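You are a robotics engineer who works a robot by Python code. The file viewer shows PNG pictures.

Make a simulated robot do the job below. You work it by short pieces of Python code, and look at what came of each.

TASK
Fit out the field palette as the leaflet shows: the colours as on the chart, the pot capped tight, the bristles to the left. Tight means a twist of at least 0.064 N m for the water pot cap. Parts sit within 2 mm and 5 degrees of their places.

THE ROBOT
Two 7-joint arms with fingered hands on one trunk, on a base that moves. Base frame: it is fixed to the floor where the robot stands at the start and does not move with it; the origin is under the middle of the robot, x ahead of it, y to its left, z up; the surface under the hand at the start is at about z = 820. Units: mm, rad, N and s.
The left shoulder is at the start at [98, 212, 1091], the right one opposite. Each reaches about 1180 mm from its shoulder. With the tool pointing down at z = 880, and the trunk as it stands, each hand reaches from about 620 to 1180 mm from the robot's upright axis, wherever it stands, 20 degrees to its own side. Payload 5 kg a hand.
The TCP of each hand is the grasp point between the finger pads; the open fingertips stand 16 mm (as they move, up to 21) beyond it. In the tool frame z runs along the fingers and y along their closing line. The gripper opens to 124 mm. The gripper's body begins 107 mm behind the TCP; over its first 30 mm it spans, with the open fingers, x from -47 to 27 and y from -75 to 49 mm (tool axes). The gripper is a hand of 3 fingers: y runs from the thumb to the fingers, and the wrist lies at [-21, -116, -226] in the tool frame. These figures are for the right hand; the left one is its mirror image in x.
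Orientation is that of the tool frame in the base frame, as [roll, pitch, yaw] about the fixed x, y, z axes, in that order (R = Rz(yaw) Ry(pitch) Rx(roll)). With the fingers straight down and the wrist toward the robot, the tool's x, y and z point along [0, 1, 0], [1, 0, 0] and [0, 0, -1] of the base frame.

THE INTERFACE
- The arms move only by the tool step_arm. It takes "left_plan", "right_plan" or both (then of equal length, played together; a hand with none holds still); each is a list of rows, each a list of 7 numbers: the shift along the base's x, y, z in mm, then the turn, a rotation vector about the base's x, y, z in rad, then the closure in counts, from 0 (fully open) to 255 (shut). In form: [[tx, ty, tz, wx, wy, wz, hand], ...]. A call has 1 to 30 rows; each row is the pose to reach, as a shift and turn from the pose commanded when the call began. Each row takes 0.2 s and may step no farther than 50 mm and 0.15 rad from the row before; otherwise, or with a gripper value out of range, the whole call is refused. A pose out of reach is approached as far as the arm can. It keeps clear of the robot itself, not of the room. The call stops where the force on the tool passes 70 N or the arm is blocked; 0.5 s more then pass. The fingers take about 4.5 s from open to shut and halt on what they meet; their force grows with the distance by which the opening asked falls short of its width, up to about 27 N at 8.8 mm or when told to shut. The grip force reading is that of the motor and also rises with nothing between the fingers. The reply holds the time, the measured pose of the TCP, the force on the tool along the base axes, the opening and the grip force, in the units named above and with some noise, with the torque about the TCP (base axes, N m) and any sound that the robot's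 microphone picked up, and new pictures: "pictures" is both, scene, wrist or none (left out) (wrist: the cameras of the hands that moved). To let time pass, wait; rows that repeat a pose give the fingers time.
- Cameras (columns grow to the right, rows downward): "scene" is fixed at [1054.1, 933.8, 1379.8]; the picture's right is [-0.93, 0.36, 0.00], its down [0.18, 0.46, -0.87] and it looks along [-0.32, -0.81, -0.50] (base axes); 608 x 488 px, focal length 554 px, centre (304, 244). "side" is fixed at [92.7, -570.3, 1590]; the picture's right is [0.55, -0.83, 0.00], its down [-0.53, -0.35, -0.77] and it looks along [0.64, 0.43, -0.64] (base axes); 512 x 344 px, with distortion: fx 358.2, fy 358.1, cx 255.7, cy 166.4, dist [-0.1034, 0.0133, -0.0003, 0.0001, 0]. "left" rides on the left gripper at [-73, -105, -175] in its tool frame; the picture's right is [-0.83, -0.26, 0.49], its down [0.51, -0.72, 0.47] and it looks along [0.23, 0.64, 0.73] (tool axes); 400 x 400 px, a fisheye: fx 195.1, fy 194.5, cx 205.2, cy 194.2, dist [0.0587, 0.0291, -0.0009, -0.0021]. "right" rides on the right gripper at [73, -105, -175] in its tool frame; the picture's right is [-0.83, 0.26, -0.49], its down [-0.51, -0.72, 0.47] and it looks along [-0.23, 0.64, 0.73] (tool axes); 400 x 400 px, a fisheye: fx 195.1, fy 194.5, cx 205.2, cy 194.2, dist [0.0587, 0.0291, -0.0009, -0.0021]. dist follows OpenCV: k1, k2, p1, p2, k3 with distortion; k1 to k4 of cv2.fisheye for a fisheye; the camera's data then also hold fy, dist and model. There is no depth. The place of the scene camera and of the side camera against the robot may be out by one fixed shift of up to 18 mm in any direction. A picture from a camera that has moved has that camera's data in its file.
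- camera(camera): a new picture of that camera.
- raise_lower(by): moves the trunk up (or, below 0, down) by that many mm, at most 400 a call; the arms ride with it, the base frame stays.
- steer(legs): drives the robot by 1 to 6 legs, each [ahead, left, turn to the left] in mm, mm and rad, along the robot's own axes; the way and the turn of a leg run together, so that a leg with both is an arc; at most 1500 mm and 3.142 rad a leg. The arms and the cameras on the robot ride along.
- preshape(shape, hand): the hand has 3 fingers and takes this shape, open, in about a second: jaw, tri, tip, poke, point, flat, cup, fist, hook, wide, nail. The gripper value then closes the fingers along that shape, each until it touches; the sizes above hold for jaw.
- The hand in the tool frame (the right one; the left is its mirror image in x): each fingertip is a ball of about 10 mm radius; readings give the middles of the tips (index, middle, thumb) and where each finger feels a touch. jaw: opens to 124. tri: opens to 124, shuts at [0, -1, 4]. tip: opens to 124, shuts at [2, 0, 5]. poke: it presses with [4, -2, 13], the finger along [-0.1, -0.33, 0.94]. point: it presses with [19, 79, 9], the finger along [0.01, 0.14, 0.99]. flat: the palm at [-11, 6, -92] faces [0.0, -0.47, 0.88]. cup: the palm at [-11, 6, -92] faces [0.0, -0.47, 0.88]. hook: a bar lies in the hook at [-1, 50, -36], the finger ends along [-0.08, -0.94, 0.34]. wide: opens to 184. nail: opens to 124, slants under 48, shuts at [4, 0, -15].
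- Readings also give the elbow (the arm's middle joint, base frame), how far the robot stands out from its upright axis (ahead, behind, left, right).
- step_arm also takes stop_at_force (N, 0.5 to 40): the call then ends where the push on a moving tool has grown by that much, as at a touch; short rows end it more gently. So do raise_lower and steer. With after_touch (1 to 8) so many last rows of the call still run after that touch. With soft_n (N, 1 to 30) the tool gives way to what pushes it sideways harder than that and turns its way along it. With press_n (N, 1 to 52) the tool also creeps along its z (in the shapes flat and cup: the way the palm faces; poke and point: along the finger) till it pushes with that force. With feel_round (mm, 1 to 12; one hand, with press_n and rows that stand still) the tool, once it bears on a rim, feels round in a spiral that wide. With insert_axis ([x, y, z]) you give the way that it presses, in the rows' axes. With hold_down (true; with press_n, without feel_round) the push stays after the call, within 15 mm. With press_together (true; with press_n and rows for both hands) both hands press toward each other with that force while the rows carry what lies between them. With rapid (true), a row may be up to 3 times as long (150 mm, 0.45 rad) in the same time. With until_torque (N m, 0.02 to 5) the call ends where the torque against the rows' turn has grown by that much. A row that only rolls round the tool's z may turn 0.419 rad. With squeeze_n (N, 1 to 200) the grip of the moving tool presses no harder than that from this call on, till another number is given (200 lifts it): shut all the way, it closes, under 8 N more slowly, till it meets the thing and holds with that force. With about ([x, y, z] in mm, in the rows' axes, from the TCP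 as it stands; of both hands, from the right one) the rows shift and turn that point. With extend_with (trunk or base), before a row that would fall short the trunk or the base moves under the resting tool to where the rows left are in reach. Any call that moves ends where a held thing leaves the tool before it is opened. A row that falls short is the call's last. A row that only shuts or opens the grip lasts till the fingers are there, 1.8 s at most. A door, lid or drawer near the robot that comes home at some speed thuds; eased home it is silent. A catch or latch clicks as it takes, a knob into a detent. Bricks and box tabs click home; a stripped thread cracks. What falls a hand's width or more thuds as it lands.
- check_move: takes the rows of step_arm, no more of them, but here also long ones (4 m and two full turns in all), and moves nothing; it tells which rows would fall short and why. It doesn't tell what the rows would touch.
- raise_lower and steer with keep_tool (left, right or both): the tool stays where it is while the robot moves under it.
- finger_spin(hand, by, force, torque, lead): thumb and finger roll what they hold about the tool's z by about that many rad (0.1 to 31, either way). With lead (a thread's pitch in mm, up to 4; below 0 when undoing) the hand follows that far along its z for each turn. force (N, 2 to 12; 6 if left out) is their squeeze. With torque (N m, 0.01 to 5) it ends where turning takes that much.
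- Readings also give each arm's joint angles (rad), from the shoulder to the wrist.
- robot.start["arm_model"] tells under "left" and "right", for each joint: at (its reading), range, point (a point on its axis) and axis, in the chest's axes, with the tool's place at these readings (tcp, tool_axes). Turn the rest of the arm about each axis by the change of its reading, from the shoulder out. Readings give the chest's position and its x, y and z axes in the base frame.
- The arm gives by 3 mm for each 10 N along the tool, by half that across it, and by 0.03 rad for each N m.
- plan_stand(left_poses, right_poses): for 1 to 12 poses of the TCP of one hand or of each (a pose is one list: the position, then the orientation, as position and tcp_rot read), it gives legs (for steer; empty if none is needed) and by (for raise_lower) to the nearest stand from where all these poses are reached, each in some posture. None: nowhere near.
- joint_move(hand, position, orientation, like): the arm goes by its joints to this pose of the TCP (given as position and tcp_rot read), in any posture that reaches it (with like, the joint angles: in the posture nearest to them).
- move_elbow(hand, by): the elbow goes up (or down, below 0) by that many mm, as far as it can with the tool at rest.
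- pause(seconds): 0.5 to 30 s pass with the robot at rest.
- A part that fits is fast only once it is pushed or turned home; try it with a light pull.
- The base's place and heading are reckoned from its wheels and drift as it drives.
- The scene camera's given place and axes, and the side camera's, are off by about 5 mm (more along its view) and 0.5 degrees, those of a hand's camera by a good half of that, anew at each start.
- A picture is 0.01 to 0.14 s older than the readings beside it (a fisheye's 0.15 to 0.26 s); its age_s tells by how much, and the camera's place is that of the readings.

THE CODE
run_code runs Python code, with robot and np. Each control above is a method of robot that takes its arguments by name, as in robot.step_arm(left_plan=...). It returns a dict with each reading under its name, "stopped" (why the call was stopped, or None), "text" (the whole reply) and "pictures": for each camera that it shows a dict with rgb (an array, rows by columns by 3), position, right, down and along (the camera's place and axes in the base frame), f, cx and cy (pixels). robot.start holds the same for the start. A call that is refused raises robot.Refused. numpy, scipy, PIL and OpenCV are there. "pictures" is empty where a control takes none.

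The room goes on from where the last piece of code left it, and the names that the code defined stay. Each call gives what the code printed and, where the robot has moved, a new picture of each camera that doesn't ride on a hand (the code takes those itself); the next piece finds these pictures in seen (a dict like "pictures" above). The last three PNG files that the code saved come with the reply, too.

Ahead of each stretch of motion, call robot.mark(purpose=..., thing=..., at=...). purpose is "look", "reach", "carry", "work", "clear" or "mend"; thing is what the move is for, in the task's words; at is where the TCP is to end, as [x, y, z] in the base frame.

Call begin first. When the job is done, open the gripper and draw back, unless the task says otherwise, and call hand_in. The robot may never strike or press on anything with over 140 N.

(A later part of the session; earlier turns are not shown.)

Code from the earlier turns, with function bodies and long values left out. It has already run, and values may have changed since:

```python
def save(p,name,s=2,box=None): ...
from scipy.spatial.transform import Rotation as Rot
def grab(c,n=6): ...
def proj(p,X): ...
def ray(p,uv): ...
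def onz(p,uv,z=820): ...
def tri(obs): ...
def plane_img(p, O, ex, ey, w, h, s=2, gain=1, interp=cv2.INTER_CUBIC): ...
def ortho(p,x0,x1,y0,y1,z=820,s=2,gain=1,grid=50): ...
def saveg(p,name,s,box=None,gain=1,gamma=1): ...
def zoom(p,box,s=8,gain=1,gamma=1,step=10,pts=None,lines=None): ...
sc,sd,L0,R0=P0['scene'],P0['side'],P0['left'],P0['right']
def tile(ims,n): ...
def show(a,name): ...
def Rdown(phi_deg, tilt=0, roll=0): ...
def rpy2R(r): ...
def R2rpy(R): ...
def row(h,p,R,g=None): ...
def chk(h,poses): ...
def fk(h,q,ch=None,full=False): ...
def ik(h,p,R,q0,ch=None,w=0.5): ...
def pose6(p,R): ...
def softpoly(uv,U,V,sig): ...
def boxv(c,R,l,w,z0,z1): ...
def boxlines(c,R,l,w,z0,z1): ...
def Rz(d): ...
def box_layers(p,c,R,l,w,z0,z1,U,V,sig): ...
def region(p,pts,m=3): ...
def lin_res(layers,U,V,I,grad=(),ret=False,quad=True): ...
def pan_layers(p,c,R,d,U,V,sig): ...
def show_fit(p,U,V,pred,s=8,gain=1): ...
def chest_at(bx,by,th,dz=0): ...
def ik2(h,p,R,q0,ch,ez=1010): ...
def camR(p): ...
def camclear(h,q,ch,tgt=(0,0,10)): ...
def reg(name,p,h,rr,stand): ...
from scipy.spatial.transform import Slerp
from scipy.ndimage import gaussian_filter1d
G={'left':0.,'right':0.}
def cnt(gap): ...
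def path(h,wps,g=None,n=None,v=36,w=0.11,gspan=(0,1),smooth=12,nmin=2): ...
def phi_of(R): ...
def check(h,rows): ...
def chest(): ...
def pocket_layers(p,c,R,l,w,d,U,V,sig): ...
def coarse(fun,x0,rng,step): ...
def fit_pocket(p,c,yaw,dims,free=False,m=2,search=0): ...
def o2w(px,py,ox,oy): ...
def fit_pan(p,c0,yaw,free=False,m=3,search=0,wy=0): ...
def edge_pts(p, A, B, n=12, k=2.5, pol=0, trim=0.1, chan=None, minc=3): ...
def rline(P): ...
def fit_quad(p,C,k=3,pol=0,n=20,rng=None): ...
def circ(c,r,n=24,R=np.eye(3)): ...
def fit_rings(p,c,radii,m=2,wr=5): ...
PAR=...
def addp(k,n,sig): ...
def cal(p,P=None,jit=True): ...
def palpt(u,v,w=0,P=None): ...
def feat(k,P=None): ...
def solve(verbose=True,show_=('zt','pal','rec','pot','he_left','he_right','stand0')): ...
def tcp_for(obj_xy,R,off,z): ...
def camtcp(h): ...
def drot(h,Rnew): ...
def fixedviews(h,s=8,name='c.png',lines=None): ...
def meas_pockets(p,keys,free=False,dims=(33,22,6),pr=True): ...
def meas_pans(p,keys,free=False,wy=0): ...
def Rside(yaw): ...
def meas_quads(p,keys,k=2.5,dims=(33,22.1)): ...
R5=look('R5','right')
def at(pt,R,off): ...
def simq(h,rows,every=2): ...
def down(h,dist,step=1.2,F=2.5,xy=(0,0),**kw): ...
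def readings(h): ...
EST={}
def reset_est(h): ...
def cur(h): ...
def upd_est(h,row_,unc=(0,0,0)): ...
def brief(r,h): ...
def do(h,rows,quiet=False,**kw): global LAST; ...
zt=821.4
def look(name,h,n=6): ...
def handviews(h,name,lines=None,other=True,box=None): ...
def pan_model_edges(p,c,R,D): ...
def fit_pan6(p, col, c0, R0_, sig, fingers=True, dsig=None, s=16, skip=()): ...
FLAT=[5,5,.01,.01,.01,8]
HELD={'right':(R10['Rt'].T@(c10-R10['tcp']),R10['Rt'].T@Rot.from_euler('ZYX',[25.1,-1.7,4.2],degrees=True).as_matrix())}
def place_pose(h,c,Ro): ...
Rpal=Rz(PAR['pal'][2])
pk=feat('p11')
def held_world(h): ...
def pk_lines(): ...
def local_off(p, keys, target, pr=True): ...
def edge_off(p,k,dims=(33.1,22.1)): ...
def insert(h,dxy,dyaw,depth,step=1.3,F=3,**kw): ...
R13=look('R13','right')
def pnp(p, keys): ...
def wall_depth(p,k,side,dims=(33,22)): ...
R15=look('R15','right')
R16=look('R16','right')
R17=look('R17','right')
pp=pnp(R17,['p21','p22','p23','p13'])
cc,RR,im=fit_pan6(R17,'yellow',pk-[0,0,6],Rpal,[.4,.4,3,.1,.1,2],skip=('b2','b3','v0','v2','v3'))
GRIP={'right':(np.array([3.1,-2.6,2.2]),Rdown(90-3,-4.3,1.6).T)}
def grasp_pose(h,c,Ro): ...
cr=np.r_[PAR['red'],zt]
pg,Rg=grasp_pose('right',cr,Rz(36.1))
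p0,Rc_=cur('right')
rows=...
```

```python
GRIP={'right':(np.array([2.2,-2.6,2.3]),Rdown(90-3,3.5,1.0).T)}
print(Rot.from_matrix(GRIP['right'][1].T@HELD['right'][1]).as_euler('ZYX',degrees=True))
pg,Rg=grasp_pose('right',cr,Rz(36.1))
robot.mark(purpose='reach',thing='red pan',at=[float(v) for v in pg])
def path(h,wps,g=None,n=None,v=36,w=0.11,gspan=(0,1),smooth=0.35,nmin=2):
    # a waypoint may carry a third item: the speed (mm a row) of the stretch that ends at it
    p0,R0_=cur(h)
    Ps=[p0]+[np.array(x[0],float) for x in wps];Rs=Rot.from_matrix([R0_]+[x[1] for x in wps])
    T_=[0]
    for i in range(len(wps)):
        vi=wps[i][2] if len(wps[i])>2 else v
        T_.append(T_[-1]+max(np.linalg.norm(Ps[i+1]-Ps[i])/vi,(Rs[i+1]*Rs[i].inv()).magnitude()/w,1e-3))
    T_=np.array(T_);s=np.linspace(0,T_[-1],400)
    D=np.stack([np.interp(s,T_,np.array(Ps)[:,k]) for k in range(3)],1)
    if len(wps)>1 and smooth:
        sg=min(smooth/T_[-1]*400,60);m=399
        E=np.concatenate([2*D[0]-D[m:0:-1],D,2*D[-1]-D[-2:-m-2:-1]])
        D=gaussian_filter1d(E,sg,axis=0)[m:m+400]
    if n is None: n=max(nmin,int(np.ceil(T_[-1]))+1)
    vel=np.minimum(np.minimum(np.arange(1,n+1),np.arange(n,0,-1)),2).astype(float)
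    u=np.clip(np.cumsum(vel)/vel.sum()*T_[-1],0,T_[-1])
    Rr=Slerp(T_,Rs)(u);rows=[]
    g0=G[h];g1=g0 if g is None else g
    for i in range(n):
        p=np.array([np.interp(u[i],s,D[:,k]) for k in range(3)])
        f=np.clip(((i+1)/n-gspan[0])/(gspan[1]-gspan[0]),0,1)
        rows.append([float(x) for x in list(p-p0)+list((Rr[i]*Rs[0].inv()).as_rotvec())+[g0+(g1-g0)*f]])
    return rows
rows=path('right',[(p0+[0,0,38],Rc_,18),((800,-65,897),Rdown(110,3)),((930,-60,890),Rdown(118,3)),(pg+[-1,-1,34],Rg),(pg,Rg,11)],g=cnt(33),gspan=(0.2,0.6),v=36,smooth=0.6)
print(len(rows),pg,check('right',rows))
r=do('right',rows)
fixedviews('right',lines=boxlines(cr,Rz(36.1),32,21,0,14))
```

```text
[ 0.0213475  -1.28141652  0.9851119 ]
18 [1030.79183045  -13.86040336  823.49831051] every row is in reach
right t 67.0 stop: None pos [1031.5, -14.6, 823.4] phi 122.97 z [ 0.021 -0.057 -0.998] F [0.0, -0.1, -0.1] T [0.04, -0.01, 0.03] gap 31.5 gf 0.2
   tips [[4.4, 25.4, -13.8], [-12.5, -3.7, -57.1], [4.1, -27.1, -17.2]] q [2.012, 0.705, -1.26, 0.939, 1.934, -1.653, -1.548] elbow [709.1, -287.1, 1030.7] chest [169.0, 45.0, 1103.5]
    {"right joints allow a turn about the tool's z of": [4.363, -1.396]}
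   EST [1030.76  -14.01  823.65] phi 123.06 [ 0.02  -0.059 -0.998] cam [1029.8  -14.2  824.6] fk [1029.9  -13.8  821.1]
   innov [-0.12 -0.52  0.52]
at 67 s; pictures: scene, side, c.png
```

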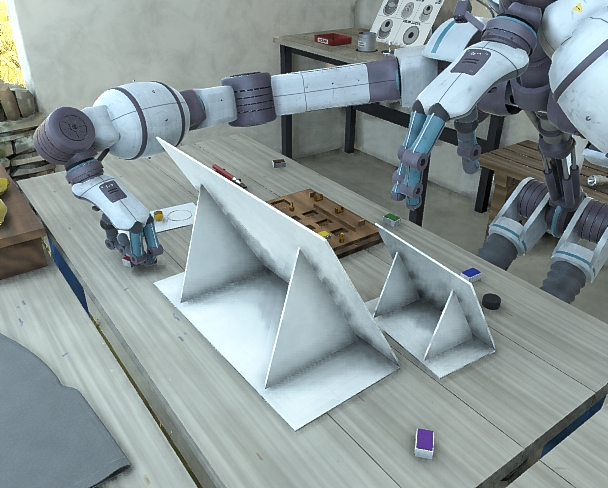

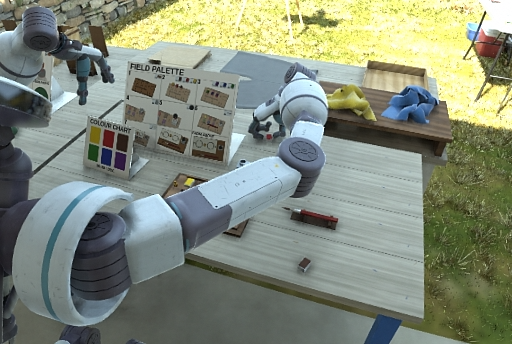

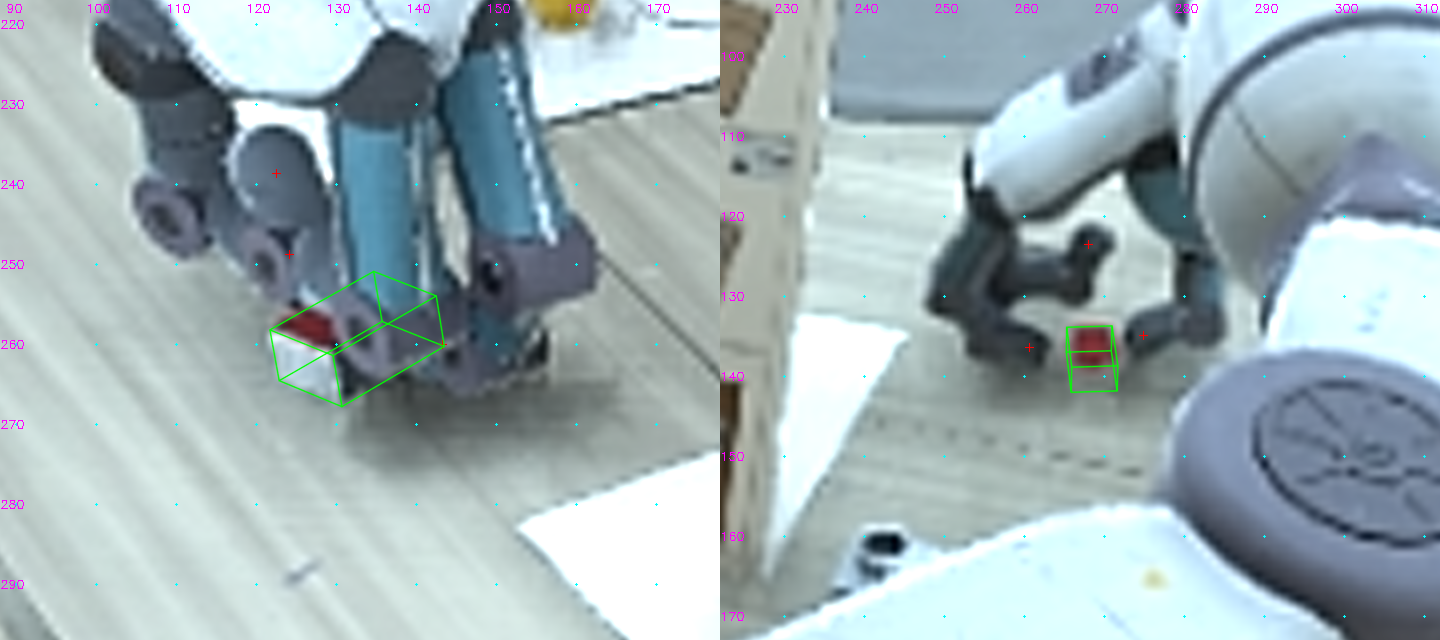

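```python
def pinch(h,sq=6):
    r=do(h,[[0,0,0,0,0,0,255]]*2,squeeze_n=sq);t=r.get(h+'_touch')
    ok=bool(t and t[0] is not None and t[2] is not None)
    if ok: print('width',t[0][1]-t[2][1],'contact z',[round(float((cur(h)[0]+cur(h)[1]@np.array(x))[2]),1) for x in t if x is not None])
    return ok
if pinch('right'):
    HELD['right']=(np.array([2.2,-3.1,2.8]),Rdown(90-3,4.3,1.4).T)
    pk=feat('p12');p0,Rc_=cur('right');pe,Re=place_pose('right',pk+[0,0,5],Rpal)
    robot.mark(purpose='carry',thing='red pan',at=[float(v) for v in pe-[0,0,9]])
    rows=path('right',[(p0+[0,0,30],Rc_,12),((930,-70,880),Rdown(116,4,1)),((810,-92,888),Rdown(108,4,1)),((755,-60,880),Re),(pe+[0,0,20],Re,22),(pe,Re,8)],v=26,smooth=0.8)
    print(len(rows),check('right',rows))
    r=do('right',rows)
    R18=look('R18','right')
    show(zoom(cal(R18),(110,160,260,330),6,2.4,lines=pk_lines()),'a.png')
    cc,RR,im=fit_pan6(R18,'red',*held_world('right'),[2,1,.5,3,2,2]);show(im,'b.png')
    o=local_off(R18,['p21','p22','p23'],pk);edge_off(R18,'p12');print(pnp(R18,['p21','p22','p23','rec']).round(2))
    print('pan rel. pocket',Rpal.T@(cc-pk-o),Rot.from_matrix(Rpal.T@RR).as_euler('ZYX',degrees=True))
```

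```text
right t 68.7 stop: None pos [1030.5, -13.5, 822.9] phi 122.97 z [ 0.021 -0.057 -0.998] F [-0.1, -0.1, 0.8] T [0.0, -0.01, -0.01] gap 14.3 gf 6.1
   tips [[7.1, 14.1, -14.1], [-13.3, -5.3, -65.8], [2.8, -20.6, -16.9]] q [2.014, 0.705, -1.26, 0.939, 1.934, -1.655, -1.546] elbow [709.1, -287.1, 1030.7] chest [169.0, 45.1, 1103.5]
    {'left_mean force': [-0.19, -0.2, 0.07], 'right_mean force': [0.03, 0.02, 0.41], 'right_touch': [[1.2, 8.3, -8.0], None, [0.9, -13.7, -9.7]], "right joints allow a turn about the tool's z of": [4.363, -1.396]}
   EST [1030.76  -13.95  823.71] phi 123.04 [ 0.021 -0.058 -0.998] cam [1031.1  -14.   824.9] fk [1029.9  -13.9  822.7]
   innov [0.03 0.24 0.25]
width 22.0 contact z [831.2, 834.2]
23 every row is in reach
right t 73.8 stop: None pos [688.9, 7.5, 846.7] phi 101.71 z [-0.007 -0.08  -0.997] F [-0.4, -0.1, -0.6] T [0.0, 0.0, 0.01] gap 13.8 gf 6.0
   tips [[7.1, 14.1, -14.1], [-13.3, -2.8, -71.8], [2.8, -20.6, -16.9]] q [1.89, 1.223, -1.246, 2.201, 1.796, -1.164, -0.51] elbow [583.6, -497.9, 1044.8] chest [169.2, 45.1, 1103.3]
    {'right_touch': [[0.7, 7.6, -6.8], None, [-1.0, -13.3, -5.8]], "right joints allow a turn about the tool's z of": [1.222, -2.967]}
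   EST [687.97   8.05 847.09] phi 101.62 [-0.008 -0.079 -0.997] cam [688.2   8.9 846.6] fk [687.6   8.6 847. ]
   innov [ 0.88  0.2  -0.64]
R18 red d [ 0.74  1.03  0.17  2.25 -2.22  1.31] D  {'p0': (8, -0.09), 'p1': (7, 0.11), 'p2': (11, 0.09), 'b2': (11, -0.02), 'v2': (4, 0.08), 'p3': (2, 0.18), 'b3': (4, -0.02), 'v3': (1, 0.36)}
   p21 [ 0.22 -0.29] [33.5 22.4 32.3 21.7] [0.1, 0.13, 0.12, 0.15]
   p22 [ 0.14 -0.18] [32.6 22.5 33.3 21.6] [0.1, 0.1, 0.1, 0.1]
   p23 [ 0.   -0.12] [33.1 22.3 32.7 20.3] [0.14, 0.1, 0.47, 0.1]
   p12 right(v) [-0.15, -0.18, 0.02, -0.3]
   p12 far(u) []
   p12 left(v) [-0.48]
   p12 near(u) [-0.0, -0.19, -0.32, -0.38, -0.27, -0.41, -0.29, -0.42, -0.18, -0.29]
[687.94   8.06 847.6 ]
pan rel. pocket [0.90703033 1.21220294 4.96969459] [ 1.38809702 -2.27078003  2.14803323]
at 74 s; pictures: scene, side, a.png, b.png
```

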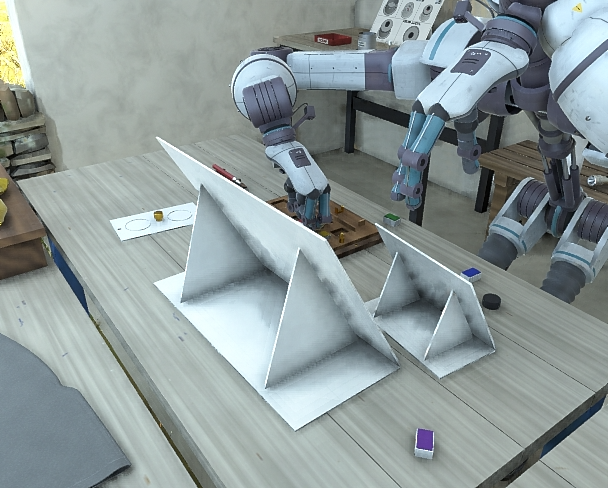

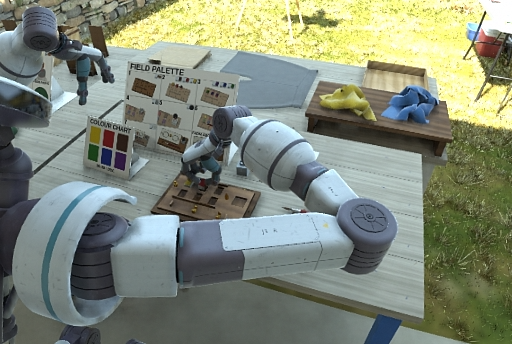

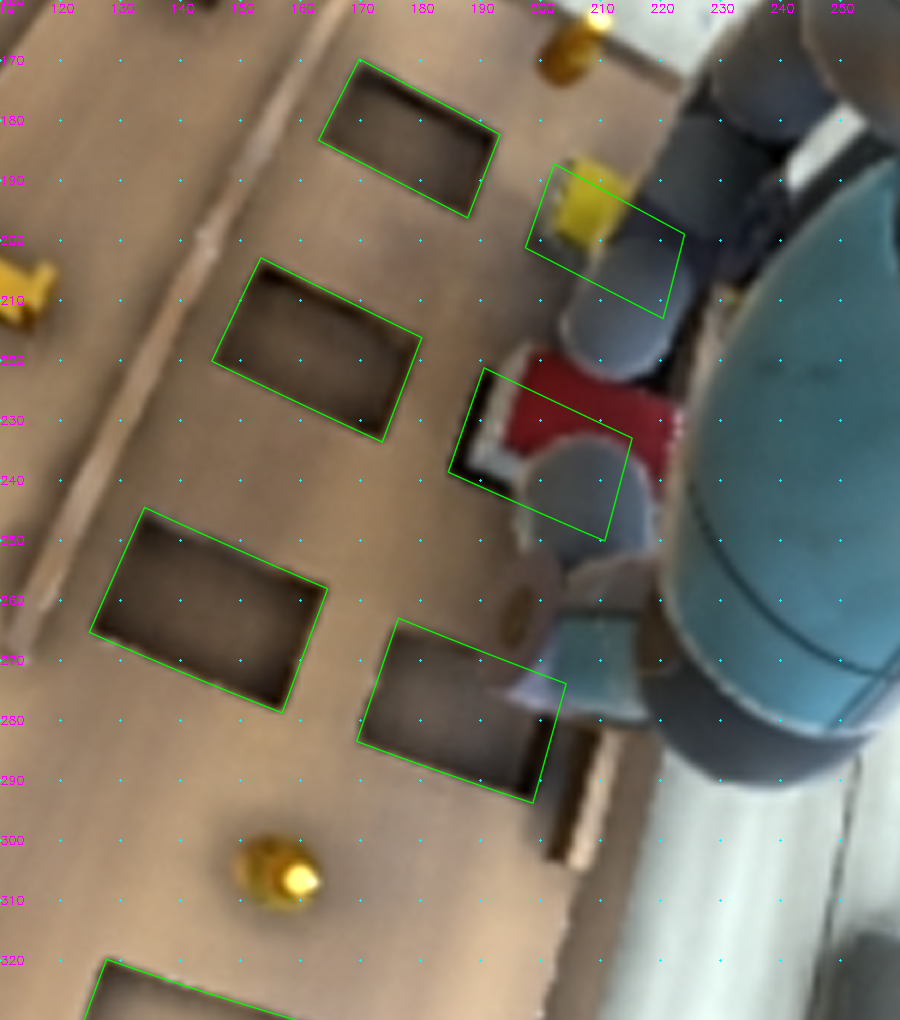

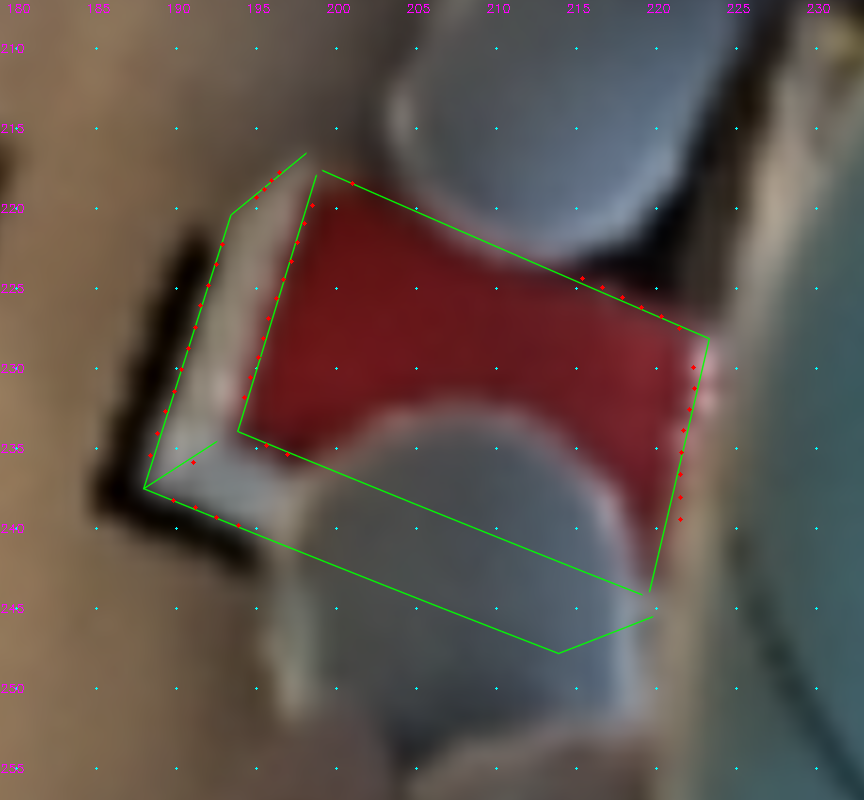

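```python
def insert(h,duv,ypr,depth,step=1.6,F=3,c=None,lead=1.5,**kw):
    n=int(np.ceil(depth/step));rows=[]
    c=held_world(h)[0] if c is None else c
    dR=Rpal@Rot.from_euler('ZYX',ypr,degrees=True).as_matrix()@Rpal.T;w=Rot.from_matrix(dR).as_rotvec()
    arm=cur(h)[0]-c;d=Rpal@[duv[0],duv[1],0]+dR@arm-arm
    for i in range(n):
        f=min(1,(i+1)/lead)
        rows.append([f*d[0],f*d[1],f*d[2]-depth*(i+1)/n,*(f*w),G[h]])
    return do(h,rows,stop_at_force=F,**kw)
def set_held(h,p,cc,RR): HELD[h]=(p['Rt'].T@(cc-p['tcp']),p['Rt'].T@RR)
set_held('right',R18,cc,RR);print(HELD['right'][0])
r=insert('right',(-1.0,-1.25),(-1.3,1.0,-1.0),10.2)
print('pan rel pocket',Rpal.T@(held_world('right')[0]-pk))
R19=look('R19','right');print(pnp(R19,['p21','p22','p23','rec']).round(2))
show(np.hstack([zoom(R18,(170,185,230,255),13,2.6,step=5),zoom(R19,(170,185,230,255),13,2.6,step=5)]),'a.png')
```

```text
[ 1.51933787 -2.04455077  2.5285039 ]
right t 75.4 stop: stopped in row 6 (right hand): the force on the tool changed by as much as was asked; the commanded pose now lies on the row's line, as far along as the tool got pos [687.6, 7.1, 842.1] phi 100.45 z [-0.023 -0.099 -0.995] F [-0.6, 0.0, 1.0] T [0.06, -0.05, 0.02] gap 11.4 gf 5.9
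   tips [[5.4, 14.9, -12.9], [-13.3, -2.8, -71.8], [2.8, -20.6, -16.9]] q [1.887, 1.218, -1.251, 2.199, 1.782, -1.171, -0.478] elbow [583.6, -494.7, 1040.5] chest [169.1, 45.1, 1103.3]
    {'right_touch': [[0.9, 8.2, -6.3], None, [-2.2, -13.2, -5.7]], "right joints allow a turn about the tool's z of": [2.967, -2.967], 'stopped in row 6 (right hand)': "the force on the tool changed by as much as was asked; the commanded pose now lies on the row's line, as far along as the tool got"}
   EST [687.41   6.68 841.92] phi 100.40 [-0.023 -0.099 -0.995] cam [687.2   6.6 841.7] fk [687.2   7.9 842.3]
   innov [0.02 0.23 5.09]
pan rel pocket [ 0.05693216 -0.1664596  -0.14330634]
[687.21   6.83 842.52]
at 75 s; pictures: scene, side, a.png
```

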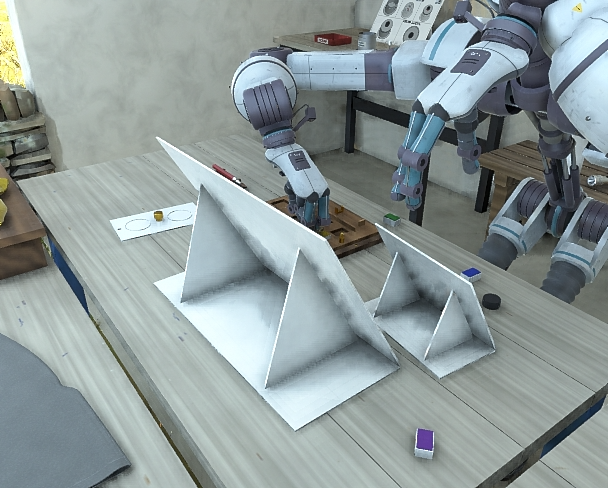

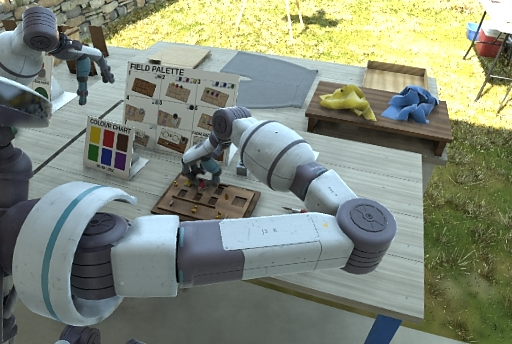

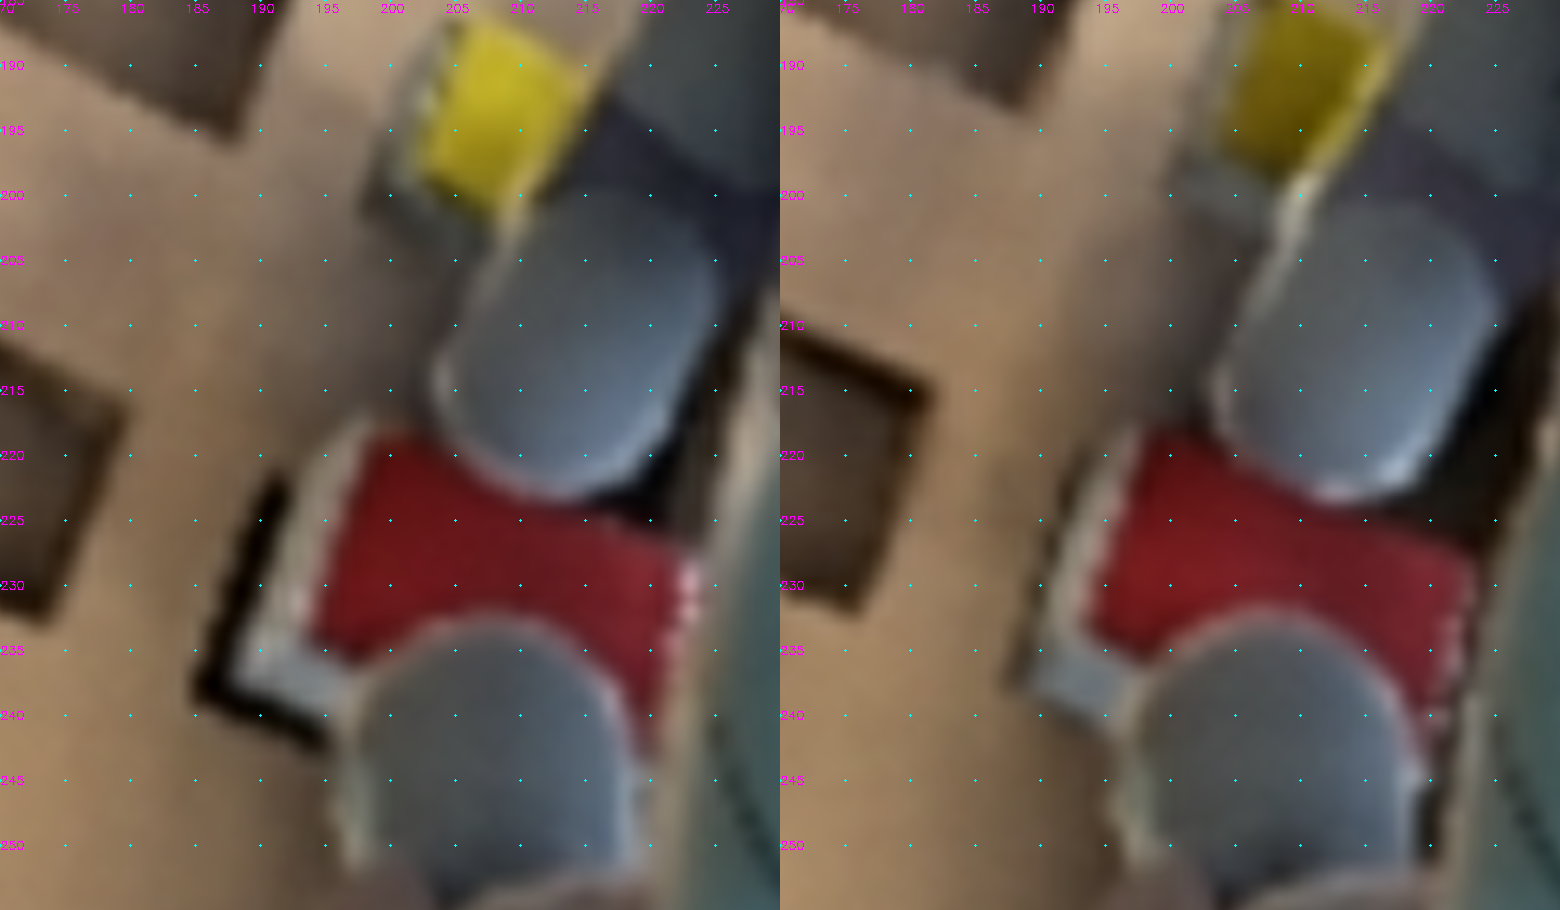

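```python
d=Rpal@[-0.75,0.1,0]
rows=[[d[0],d[1],0.4,0,0,0,255]]+[[d[0],d[1],-z,0,0,0,255] for z in(0,1.2,2.4,3.6,4.8)]
r=do('right',rows,stop_at_force=3)
print('pan rel pocket',Rpal.T@(held_world('right')[0]-pk))
R20=look('R20','right');print(pnp(R20,['p21','p22','p23','rec']).round(2))
show(np.hstack([zoom(R19,(170,185,230,255),13,2.6,step=5),zoom(R20,(170,185,230,255),13,2.6,step=5)]),'a.png')
```

```text
right t 76.9 stop: stopped in row 5 (right hand): the force on the tool changed by as much as was asked; the commanded pose now lies on the row's line, as far along as the tool got pos [686.0, 6.2, 841.5] phi 100.44 z [-0.023 -0.097 -0.995] F [0.1, -0.3, 1.1] T [0.06, -0.02, -0.04] gap 11.4 gf 6.1
   tips [[5.4, 14.9, -12.9], [-13.3, -2.8, -71.8], [2.8, -20.6, -16.9]] q [1.883, 1.222, -1.25, 2.203, 1.782, -1.171, -0.478] elbow [583.1, -496.6, 1042.2] chest [169.1, 45.1, 1103.3]
    {'right_touch': [[0.8, 8.2, -7.1], None, [-2.0, -12.3, -5.6]], "right joints allow a turn about the tool's z of": [1.396, -2.967], 'stopped in row 5 (right hand)': "the force on the tool changed by as much as was asked; the commanded pose now lies on the row's line, as far along as the tool got"}
   EST [686.59   6.68 841.57] phi 100.44 [-0.023 -0.098 -0.995] cam [686.8   7.6 841.6] fk [685.3   6.2 841.1]
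   innov [-0.25  0.32  4.45]
pan rel pocket [-0.73732455  0.03806737 -0.49321148]
[685.98   6.37 842.35]
at 77 s; pictures: scene, side, a.png
```

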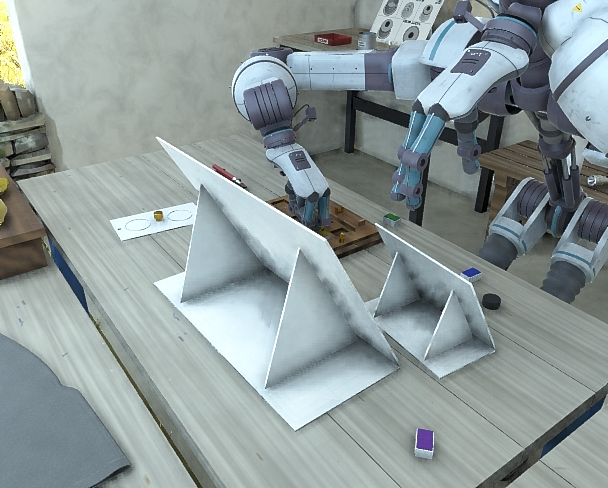

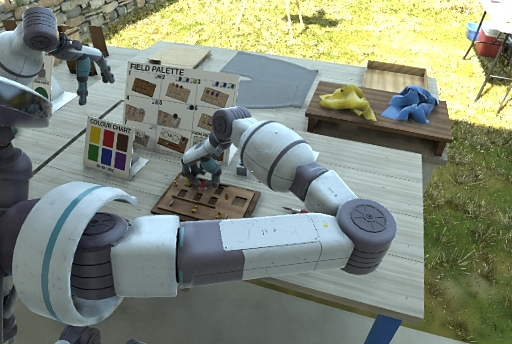

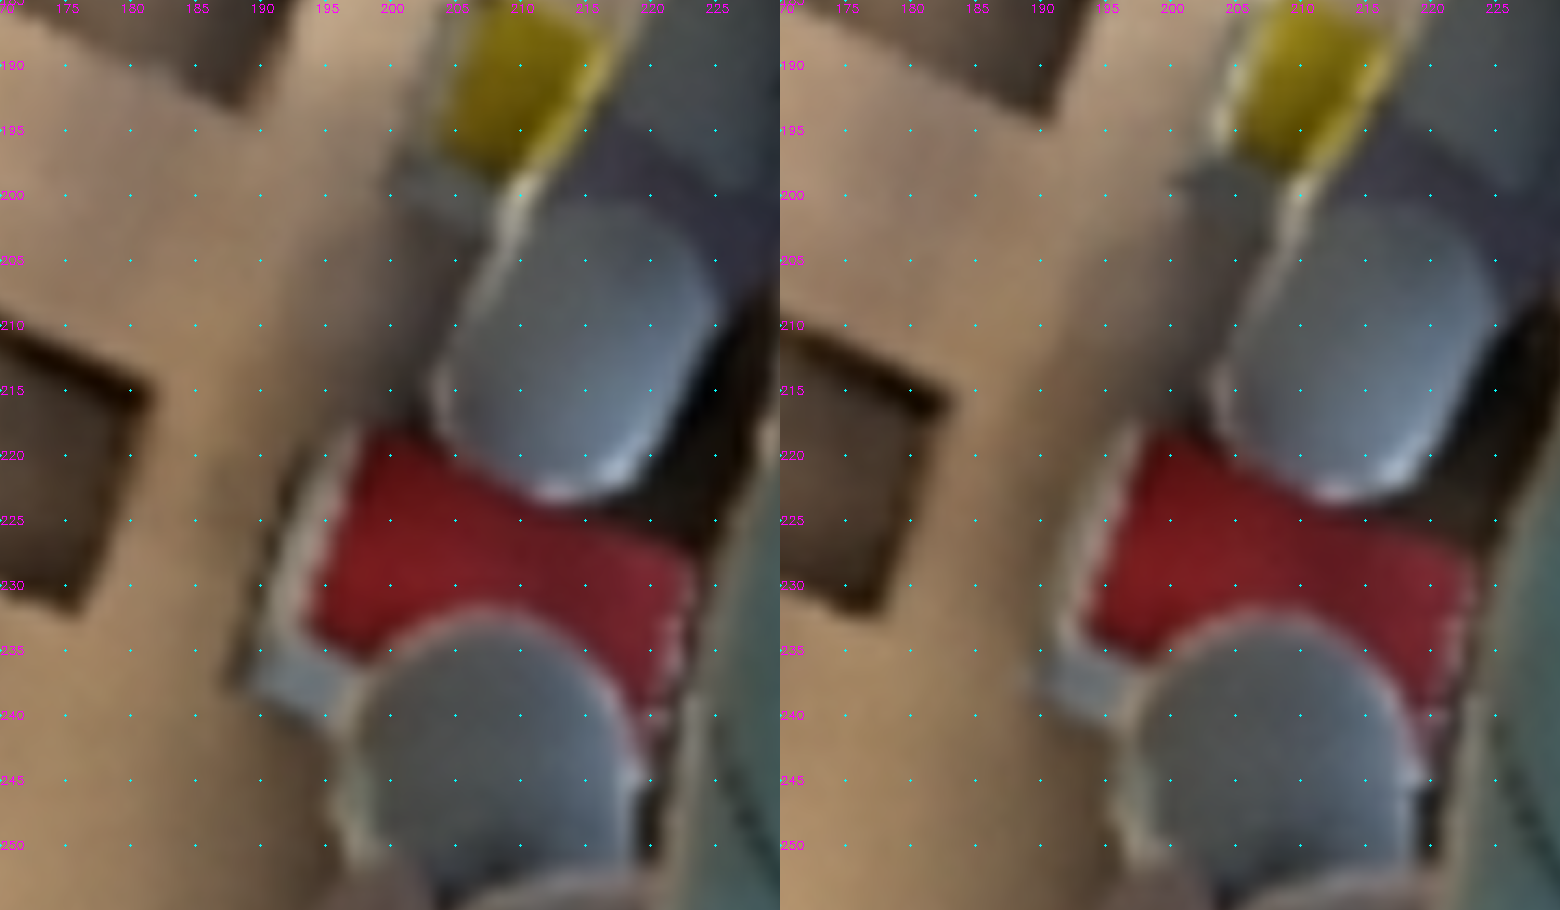

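```python
EST['right'][0]=np.array([686.2,6.5,842.1])
c=held_world('right')[0];arm=cur('right')[0]-c
dR=Rpal@Rot.from_euler('X',7,degrees=True).as_matrix()@Rpal.T;w=Rot.from_matrix(dR).as_rotvec()
d=Rpal@[0.7,0.35,0]+dR@arm-arm
rows=[[*(d*0.6+[0,0,0.7]),*(w*0.5),255],[*(d+[0,0,0.6]),*w,255]]+[[*(d-[0,0,z]),*w,255] for z in(0.5,1.7,2.9,4)]
r=do('right',rows,stop_at_force=3)
print('pan rel pocket',Rpal.T@(held_world('right')[0]-pk))
R21=look('R21','right');print(pnp(R21,['p21','p22','p23','rec']).round(2))
show(np.hstack([zoom(R20,(170,185,230,255),13,2.6,step=5),zoom(R21,(170,185,230,255),13,2.6,step=5)]),'a.png')
fixedviews('right',10)
```

```text
right t 78.5 stop: None pos [687.1, 6.3, 838.3] phi 100.61 z [-0.055  0.018 -0.998] F [1.8, -0.7, 2.8] T [-0.04, 0.02, 0.01] gap 11.9 gf 6.0
   tips [[5.5, 14.0, -13.2], [-13.3, -2.8, -71.8], [1.8, -20.9, -15.2]] q [1.824, 1.269, -1.225, 2.187, 1.876, -1.068, -0.59] elbow [567.9, -513.7, 1039.1] chest [169.1, 45.1, 1103.3]
    {'right_touch': [[-0.3, 7.8, -6.1], None, [-0.5, -13.9, -7.0]], "right joints allow a turn about the tool's z of": [1.396, -2.967]}
   EST [686.87   6.82 838.59] phi 100.54 [-0.054  0.019 -0.998] cam [686.7   7.9 839.3] fk [686.2   7.  838.1]
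   innov [0.04 0.37 0.48]
pan rel pocket [-0.42449172  0.38831726 -3.71717659]
[686.61   6.79 839.19]
at 79 s; pictures: scene, side, a.png, c.png
```

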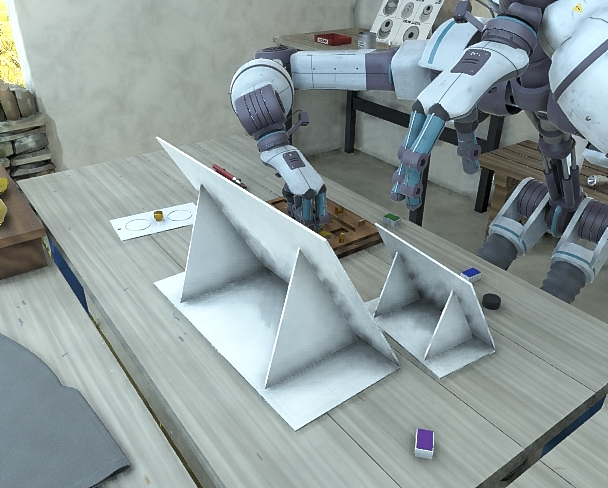

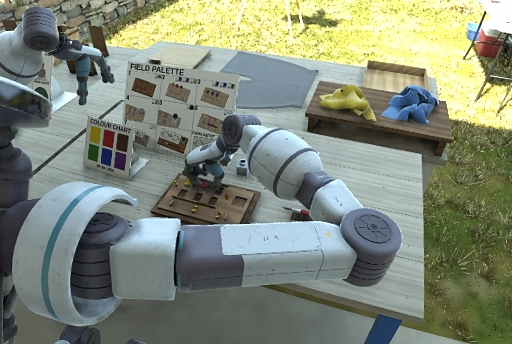

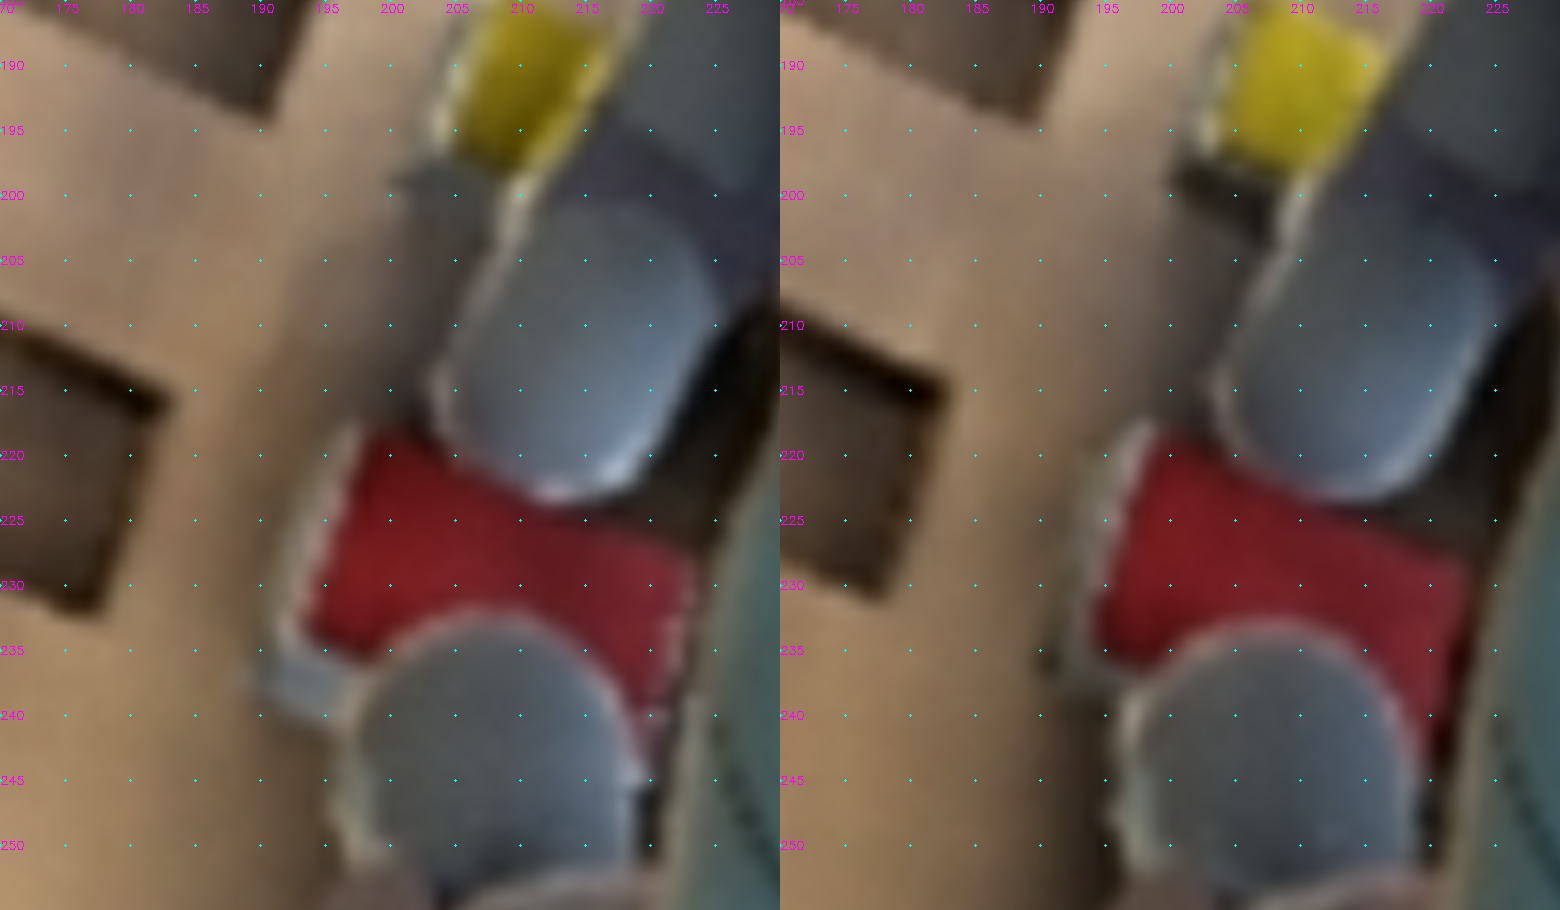

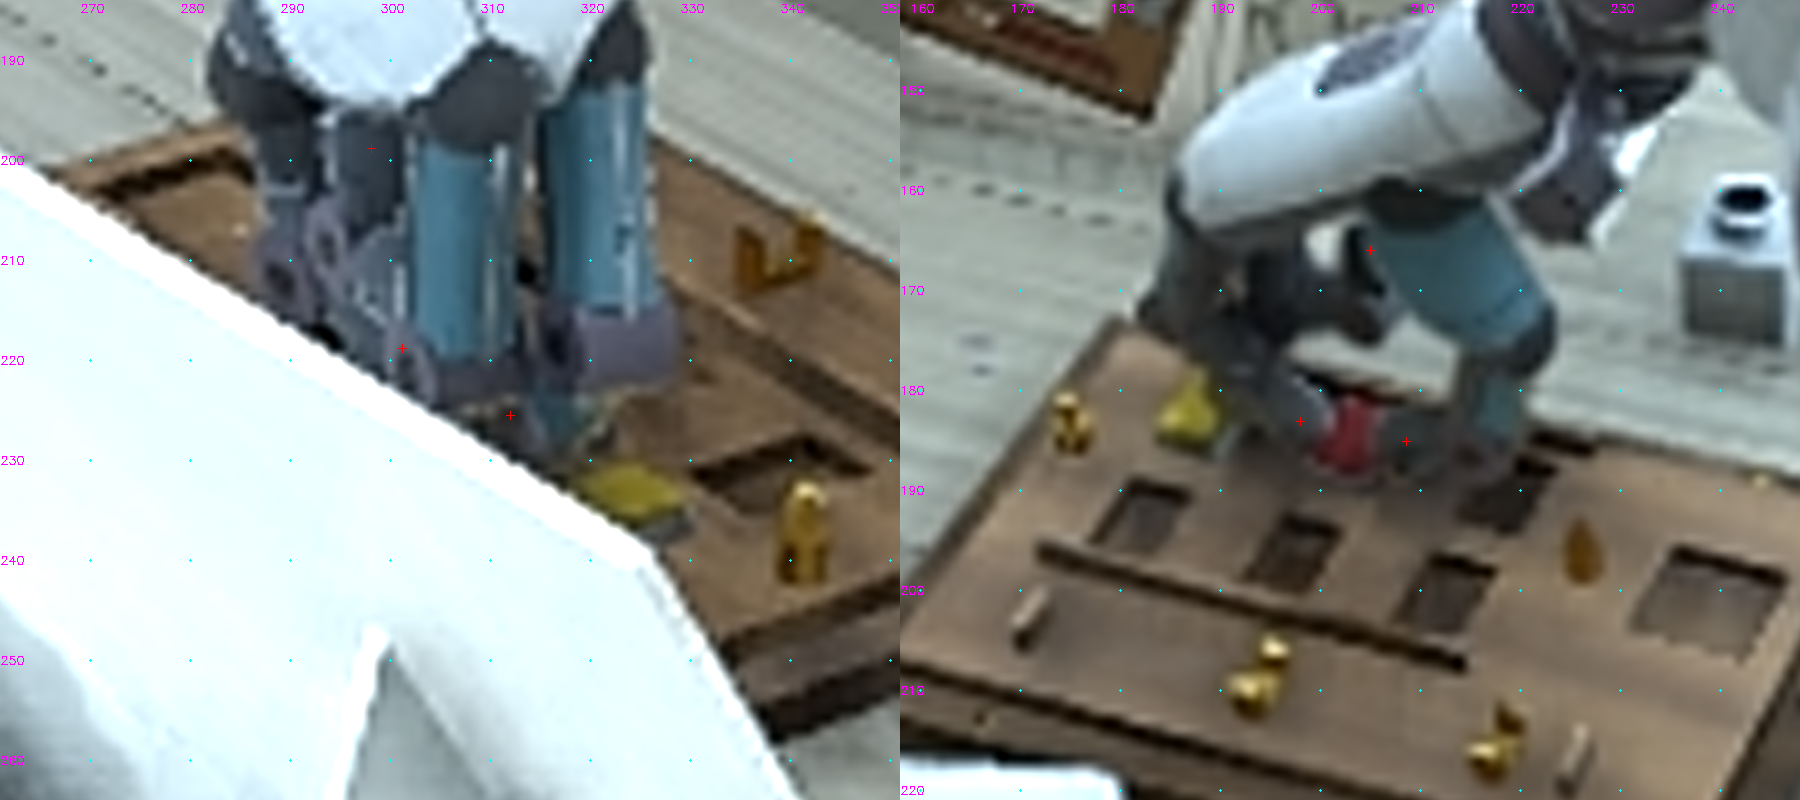

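```python
robot.mark(purpose='clear',thing='red pan',at=[687,7,880])
d=Rpal@[0.4,0,0]
r=do('right',[[d[0],d[1],1.0,0,0,0,cnt(21)]])
R22=look('R22','right');print(pnp(R22,['p21','p22','p23','rec']).round(2))
cc,RR,im=fit_pan6(R22,'red',pk-[0,0,6],Rpal,[.4,.4,3,.1,.1,2],skip=('b2','b3','v0','v2','v3'));show(im,'b.png')
print(PAR['brown'])
for p in(R0,):
    c_,R_,im=fit_pan6(p,'brown',[*PAR['brown'],zt],Rz(-3.5),FLAT,False);show(im,'a.png')
```

```text
right t 79.2 stop: None pos [687.0, 6.2, 837.9] phi 100.61 z [-0.055  0.018 -0.998] F [0.2, 0.0, -0.5] T [0.01, -0.03, -0.01] gap 13.6 gf 0.0
   tips [[4.9, 15.0, -14.1], [-13.3, -2.8, -71.8], [1.6, -22.1, -16.4]] q [1.824, 1.269, -1.225, 2.185, 1.876, -1.07, -0.592] elbow [567.9, -513.7, 1039.1] chest [169.1, 45.1, 1103.3]
    {"right joints allow a turn about the tool's z of": [1.396, -2.967]}
   EST [687.17   6.81 839.01] phi 100.56 [-0.055  0.018 -0.998] cam [686.6   6.6 838. ] fk [687.1   6.3 837.8]
   innov [-0.46 -0.54 -1.67]
[687.53   6.45 838.88]
R22 red d [-0.13 -0.44  1.26  0.02 -0.03  0.57] D  {'p0': (10, 0.18), 'p1': (8, 0.07), 'p2': (10, 0.17), 'p3': (3, 0.44)}
[ 610.0973421  -381.59931789]
R0 brown d [-0.18 -0.47 -0.   -0.    0.   -0.33] D  {'p0': (5, -0.2), 'p1': (8, -0.23), 'b1': (5, -0.21), 'p2': (5, -0.57), 'b2': (5, 0.15), 'p3': (8, -0.57)}
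at 79 s; pictures: scene, side, b.png, a.png
```

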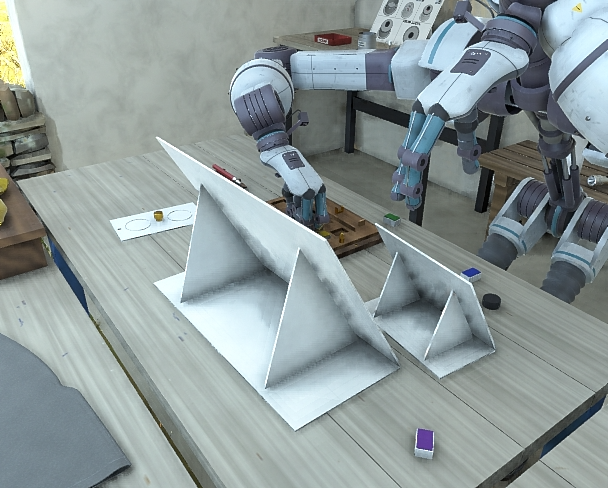

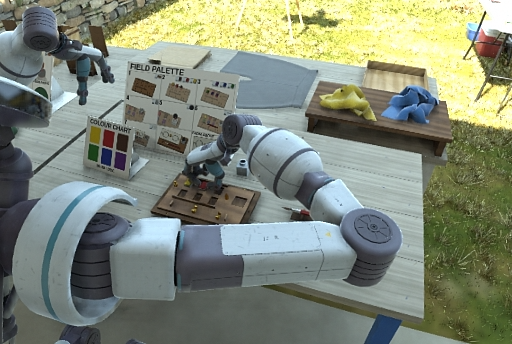

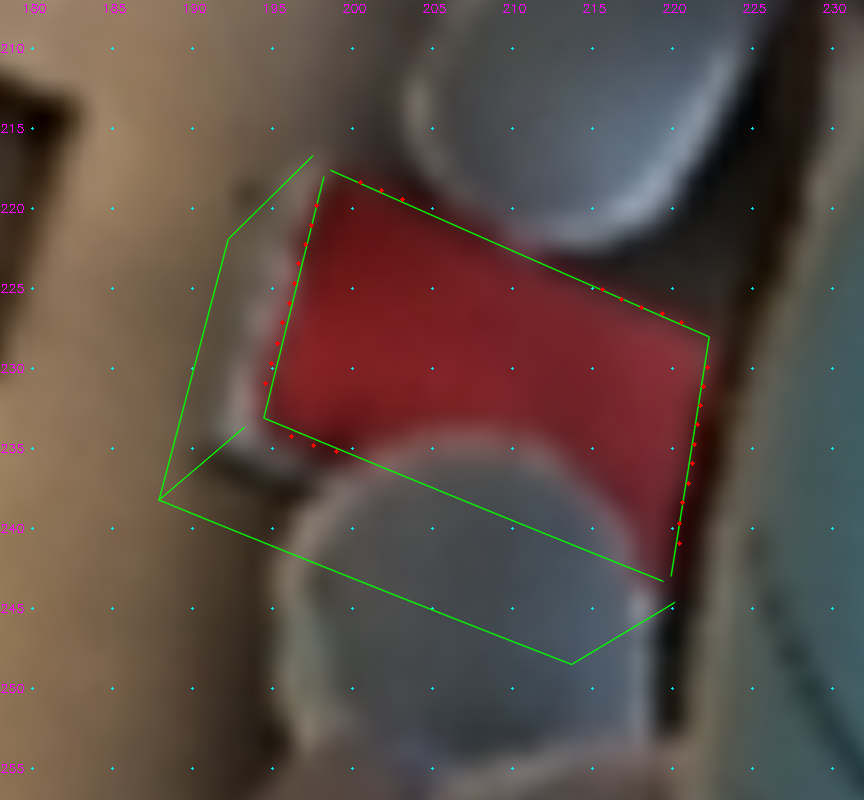

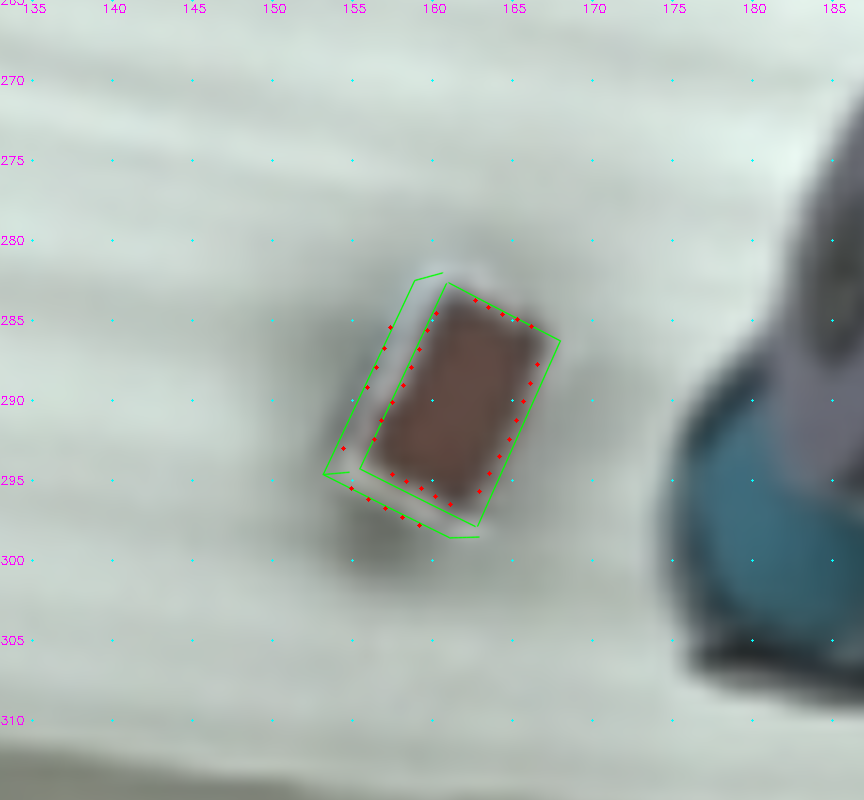

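```python
R22=look('R22','right')
cc,RR,im=fit_pan6(R22,'red',pk-[0,0,6],Rpal,[.4,.4,3,.1,.1,2],skip=('b2','b3','v0','v2','v3'));show(im,'b.png')
GRIP['right']=(np.array([2.2,-2.6,3.4]),Rdown(90-3,-0.5,1.0).T)
cb=np.r_[PAR['brown']+[0,-0.3],zt];pg,Rg=grasp_pose('right',cb,Rz(-3.8))
p0,Rc_=cur('right')
rows=path('right',[(p0+[0,0,38],Rc_,15),((660,-150,888),Rdown(94)),(pg+[1,2,38],Rg),(pg,Rg,11)],g=cnt(33),gspan=(0.15,0.5),v=36,smooth=0.6)
print(len(rows),pg,check('right',rows));simq('right',rows)
```

```text
R22 red d [-0.14 -0.49  1.26  0.01 -0.03  0.34] D  {'p0': (10, 0.2), 'p1': (8, 0.02), 'p2': (10, 0.21), 'p3': (3, 0.34)}
18 [ 612.64482    -379.61430512  824.78364788] every row is in reach
0 [ 1.83  1.27 -1.22  2.19  1.89 -1.08 -0.59] 0.0 [[565.0, -512.0, 1041.0], [742.0, -107.0, 1067.0]]
2 [ 1.87  1.29 -1.19  2.19  1.93 -1.12 -0.58] 0.0 [[560.0, -517.0, 1050.0], [741.0, -115.0, 1094.0]]
4 [ 1.86  1.45 -1.18  2.25  1.98 -1.11 -0.64] 0.0 [[501.0, -561.0, 1074.0], [719.0, -176.0, 1105.0]]
6 [ 1.85  1.64 -1.19  2.28  2.05 -1.09 -0.76] 0.0 [[425.0, -598.0, 1103.0], [695.0, -247.0, 1111.0]]
8 [ 1.85  1.81 -1.24  2.28  2.13 -1.08 -0.91] 0.0 [[349.0, -618.0, 1129.0], [675.0, -318.0, 1107.0]]
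10 [ 1.87  1.96 -1.31  2.24  2.2  -1.09 -1.07] 0.0 [[282.0, -624.0, 1148.0], [655.0, -390.0, 1099.0]]
12 [ 1.89  2.07 -1.39  2.18  2.26 -1.13 -1.21] 0.0 [[228.0, -623.0, 1158.0], [635.0, -461.0, 1091.0]]
14 [ 1.89  2.11 -1.45  2.13  2.27 -1.13 -1.29] 0.0 [[208.0, -621.0, 1160.0], [625.0, -498.0, 1076.0]]
16 [ 1.89  2.11 -1.49  2.13  2.26 -1.1  -1.31] 0.0 [[211.0, -622.0, 1159.0], [624.0, -499.0, 1054.0]]
17 [ 1.89  2.1  -1.5   2.13  2.26 -1.09 -1.32] 0.0 [[212.0, -622.0, 1158.0], [624.0, -500.0, 1049.0]]
at 79 s; pictures: scene, side, b.png
```

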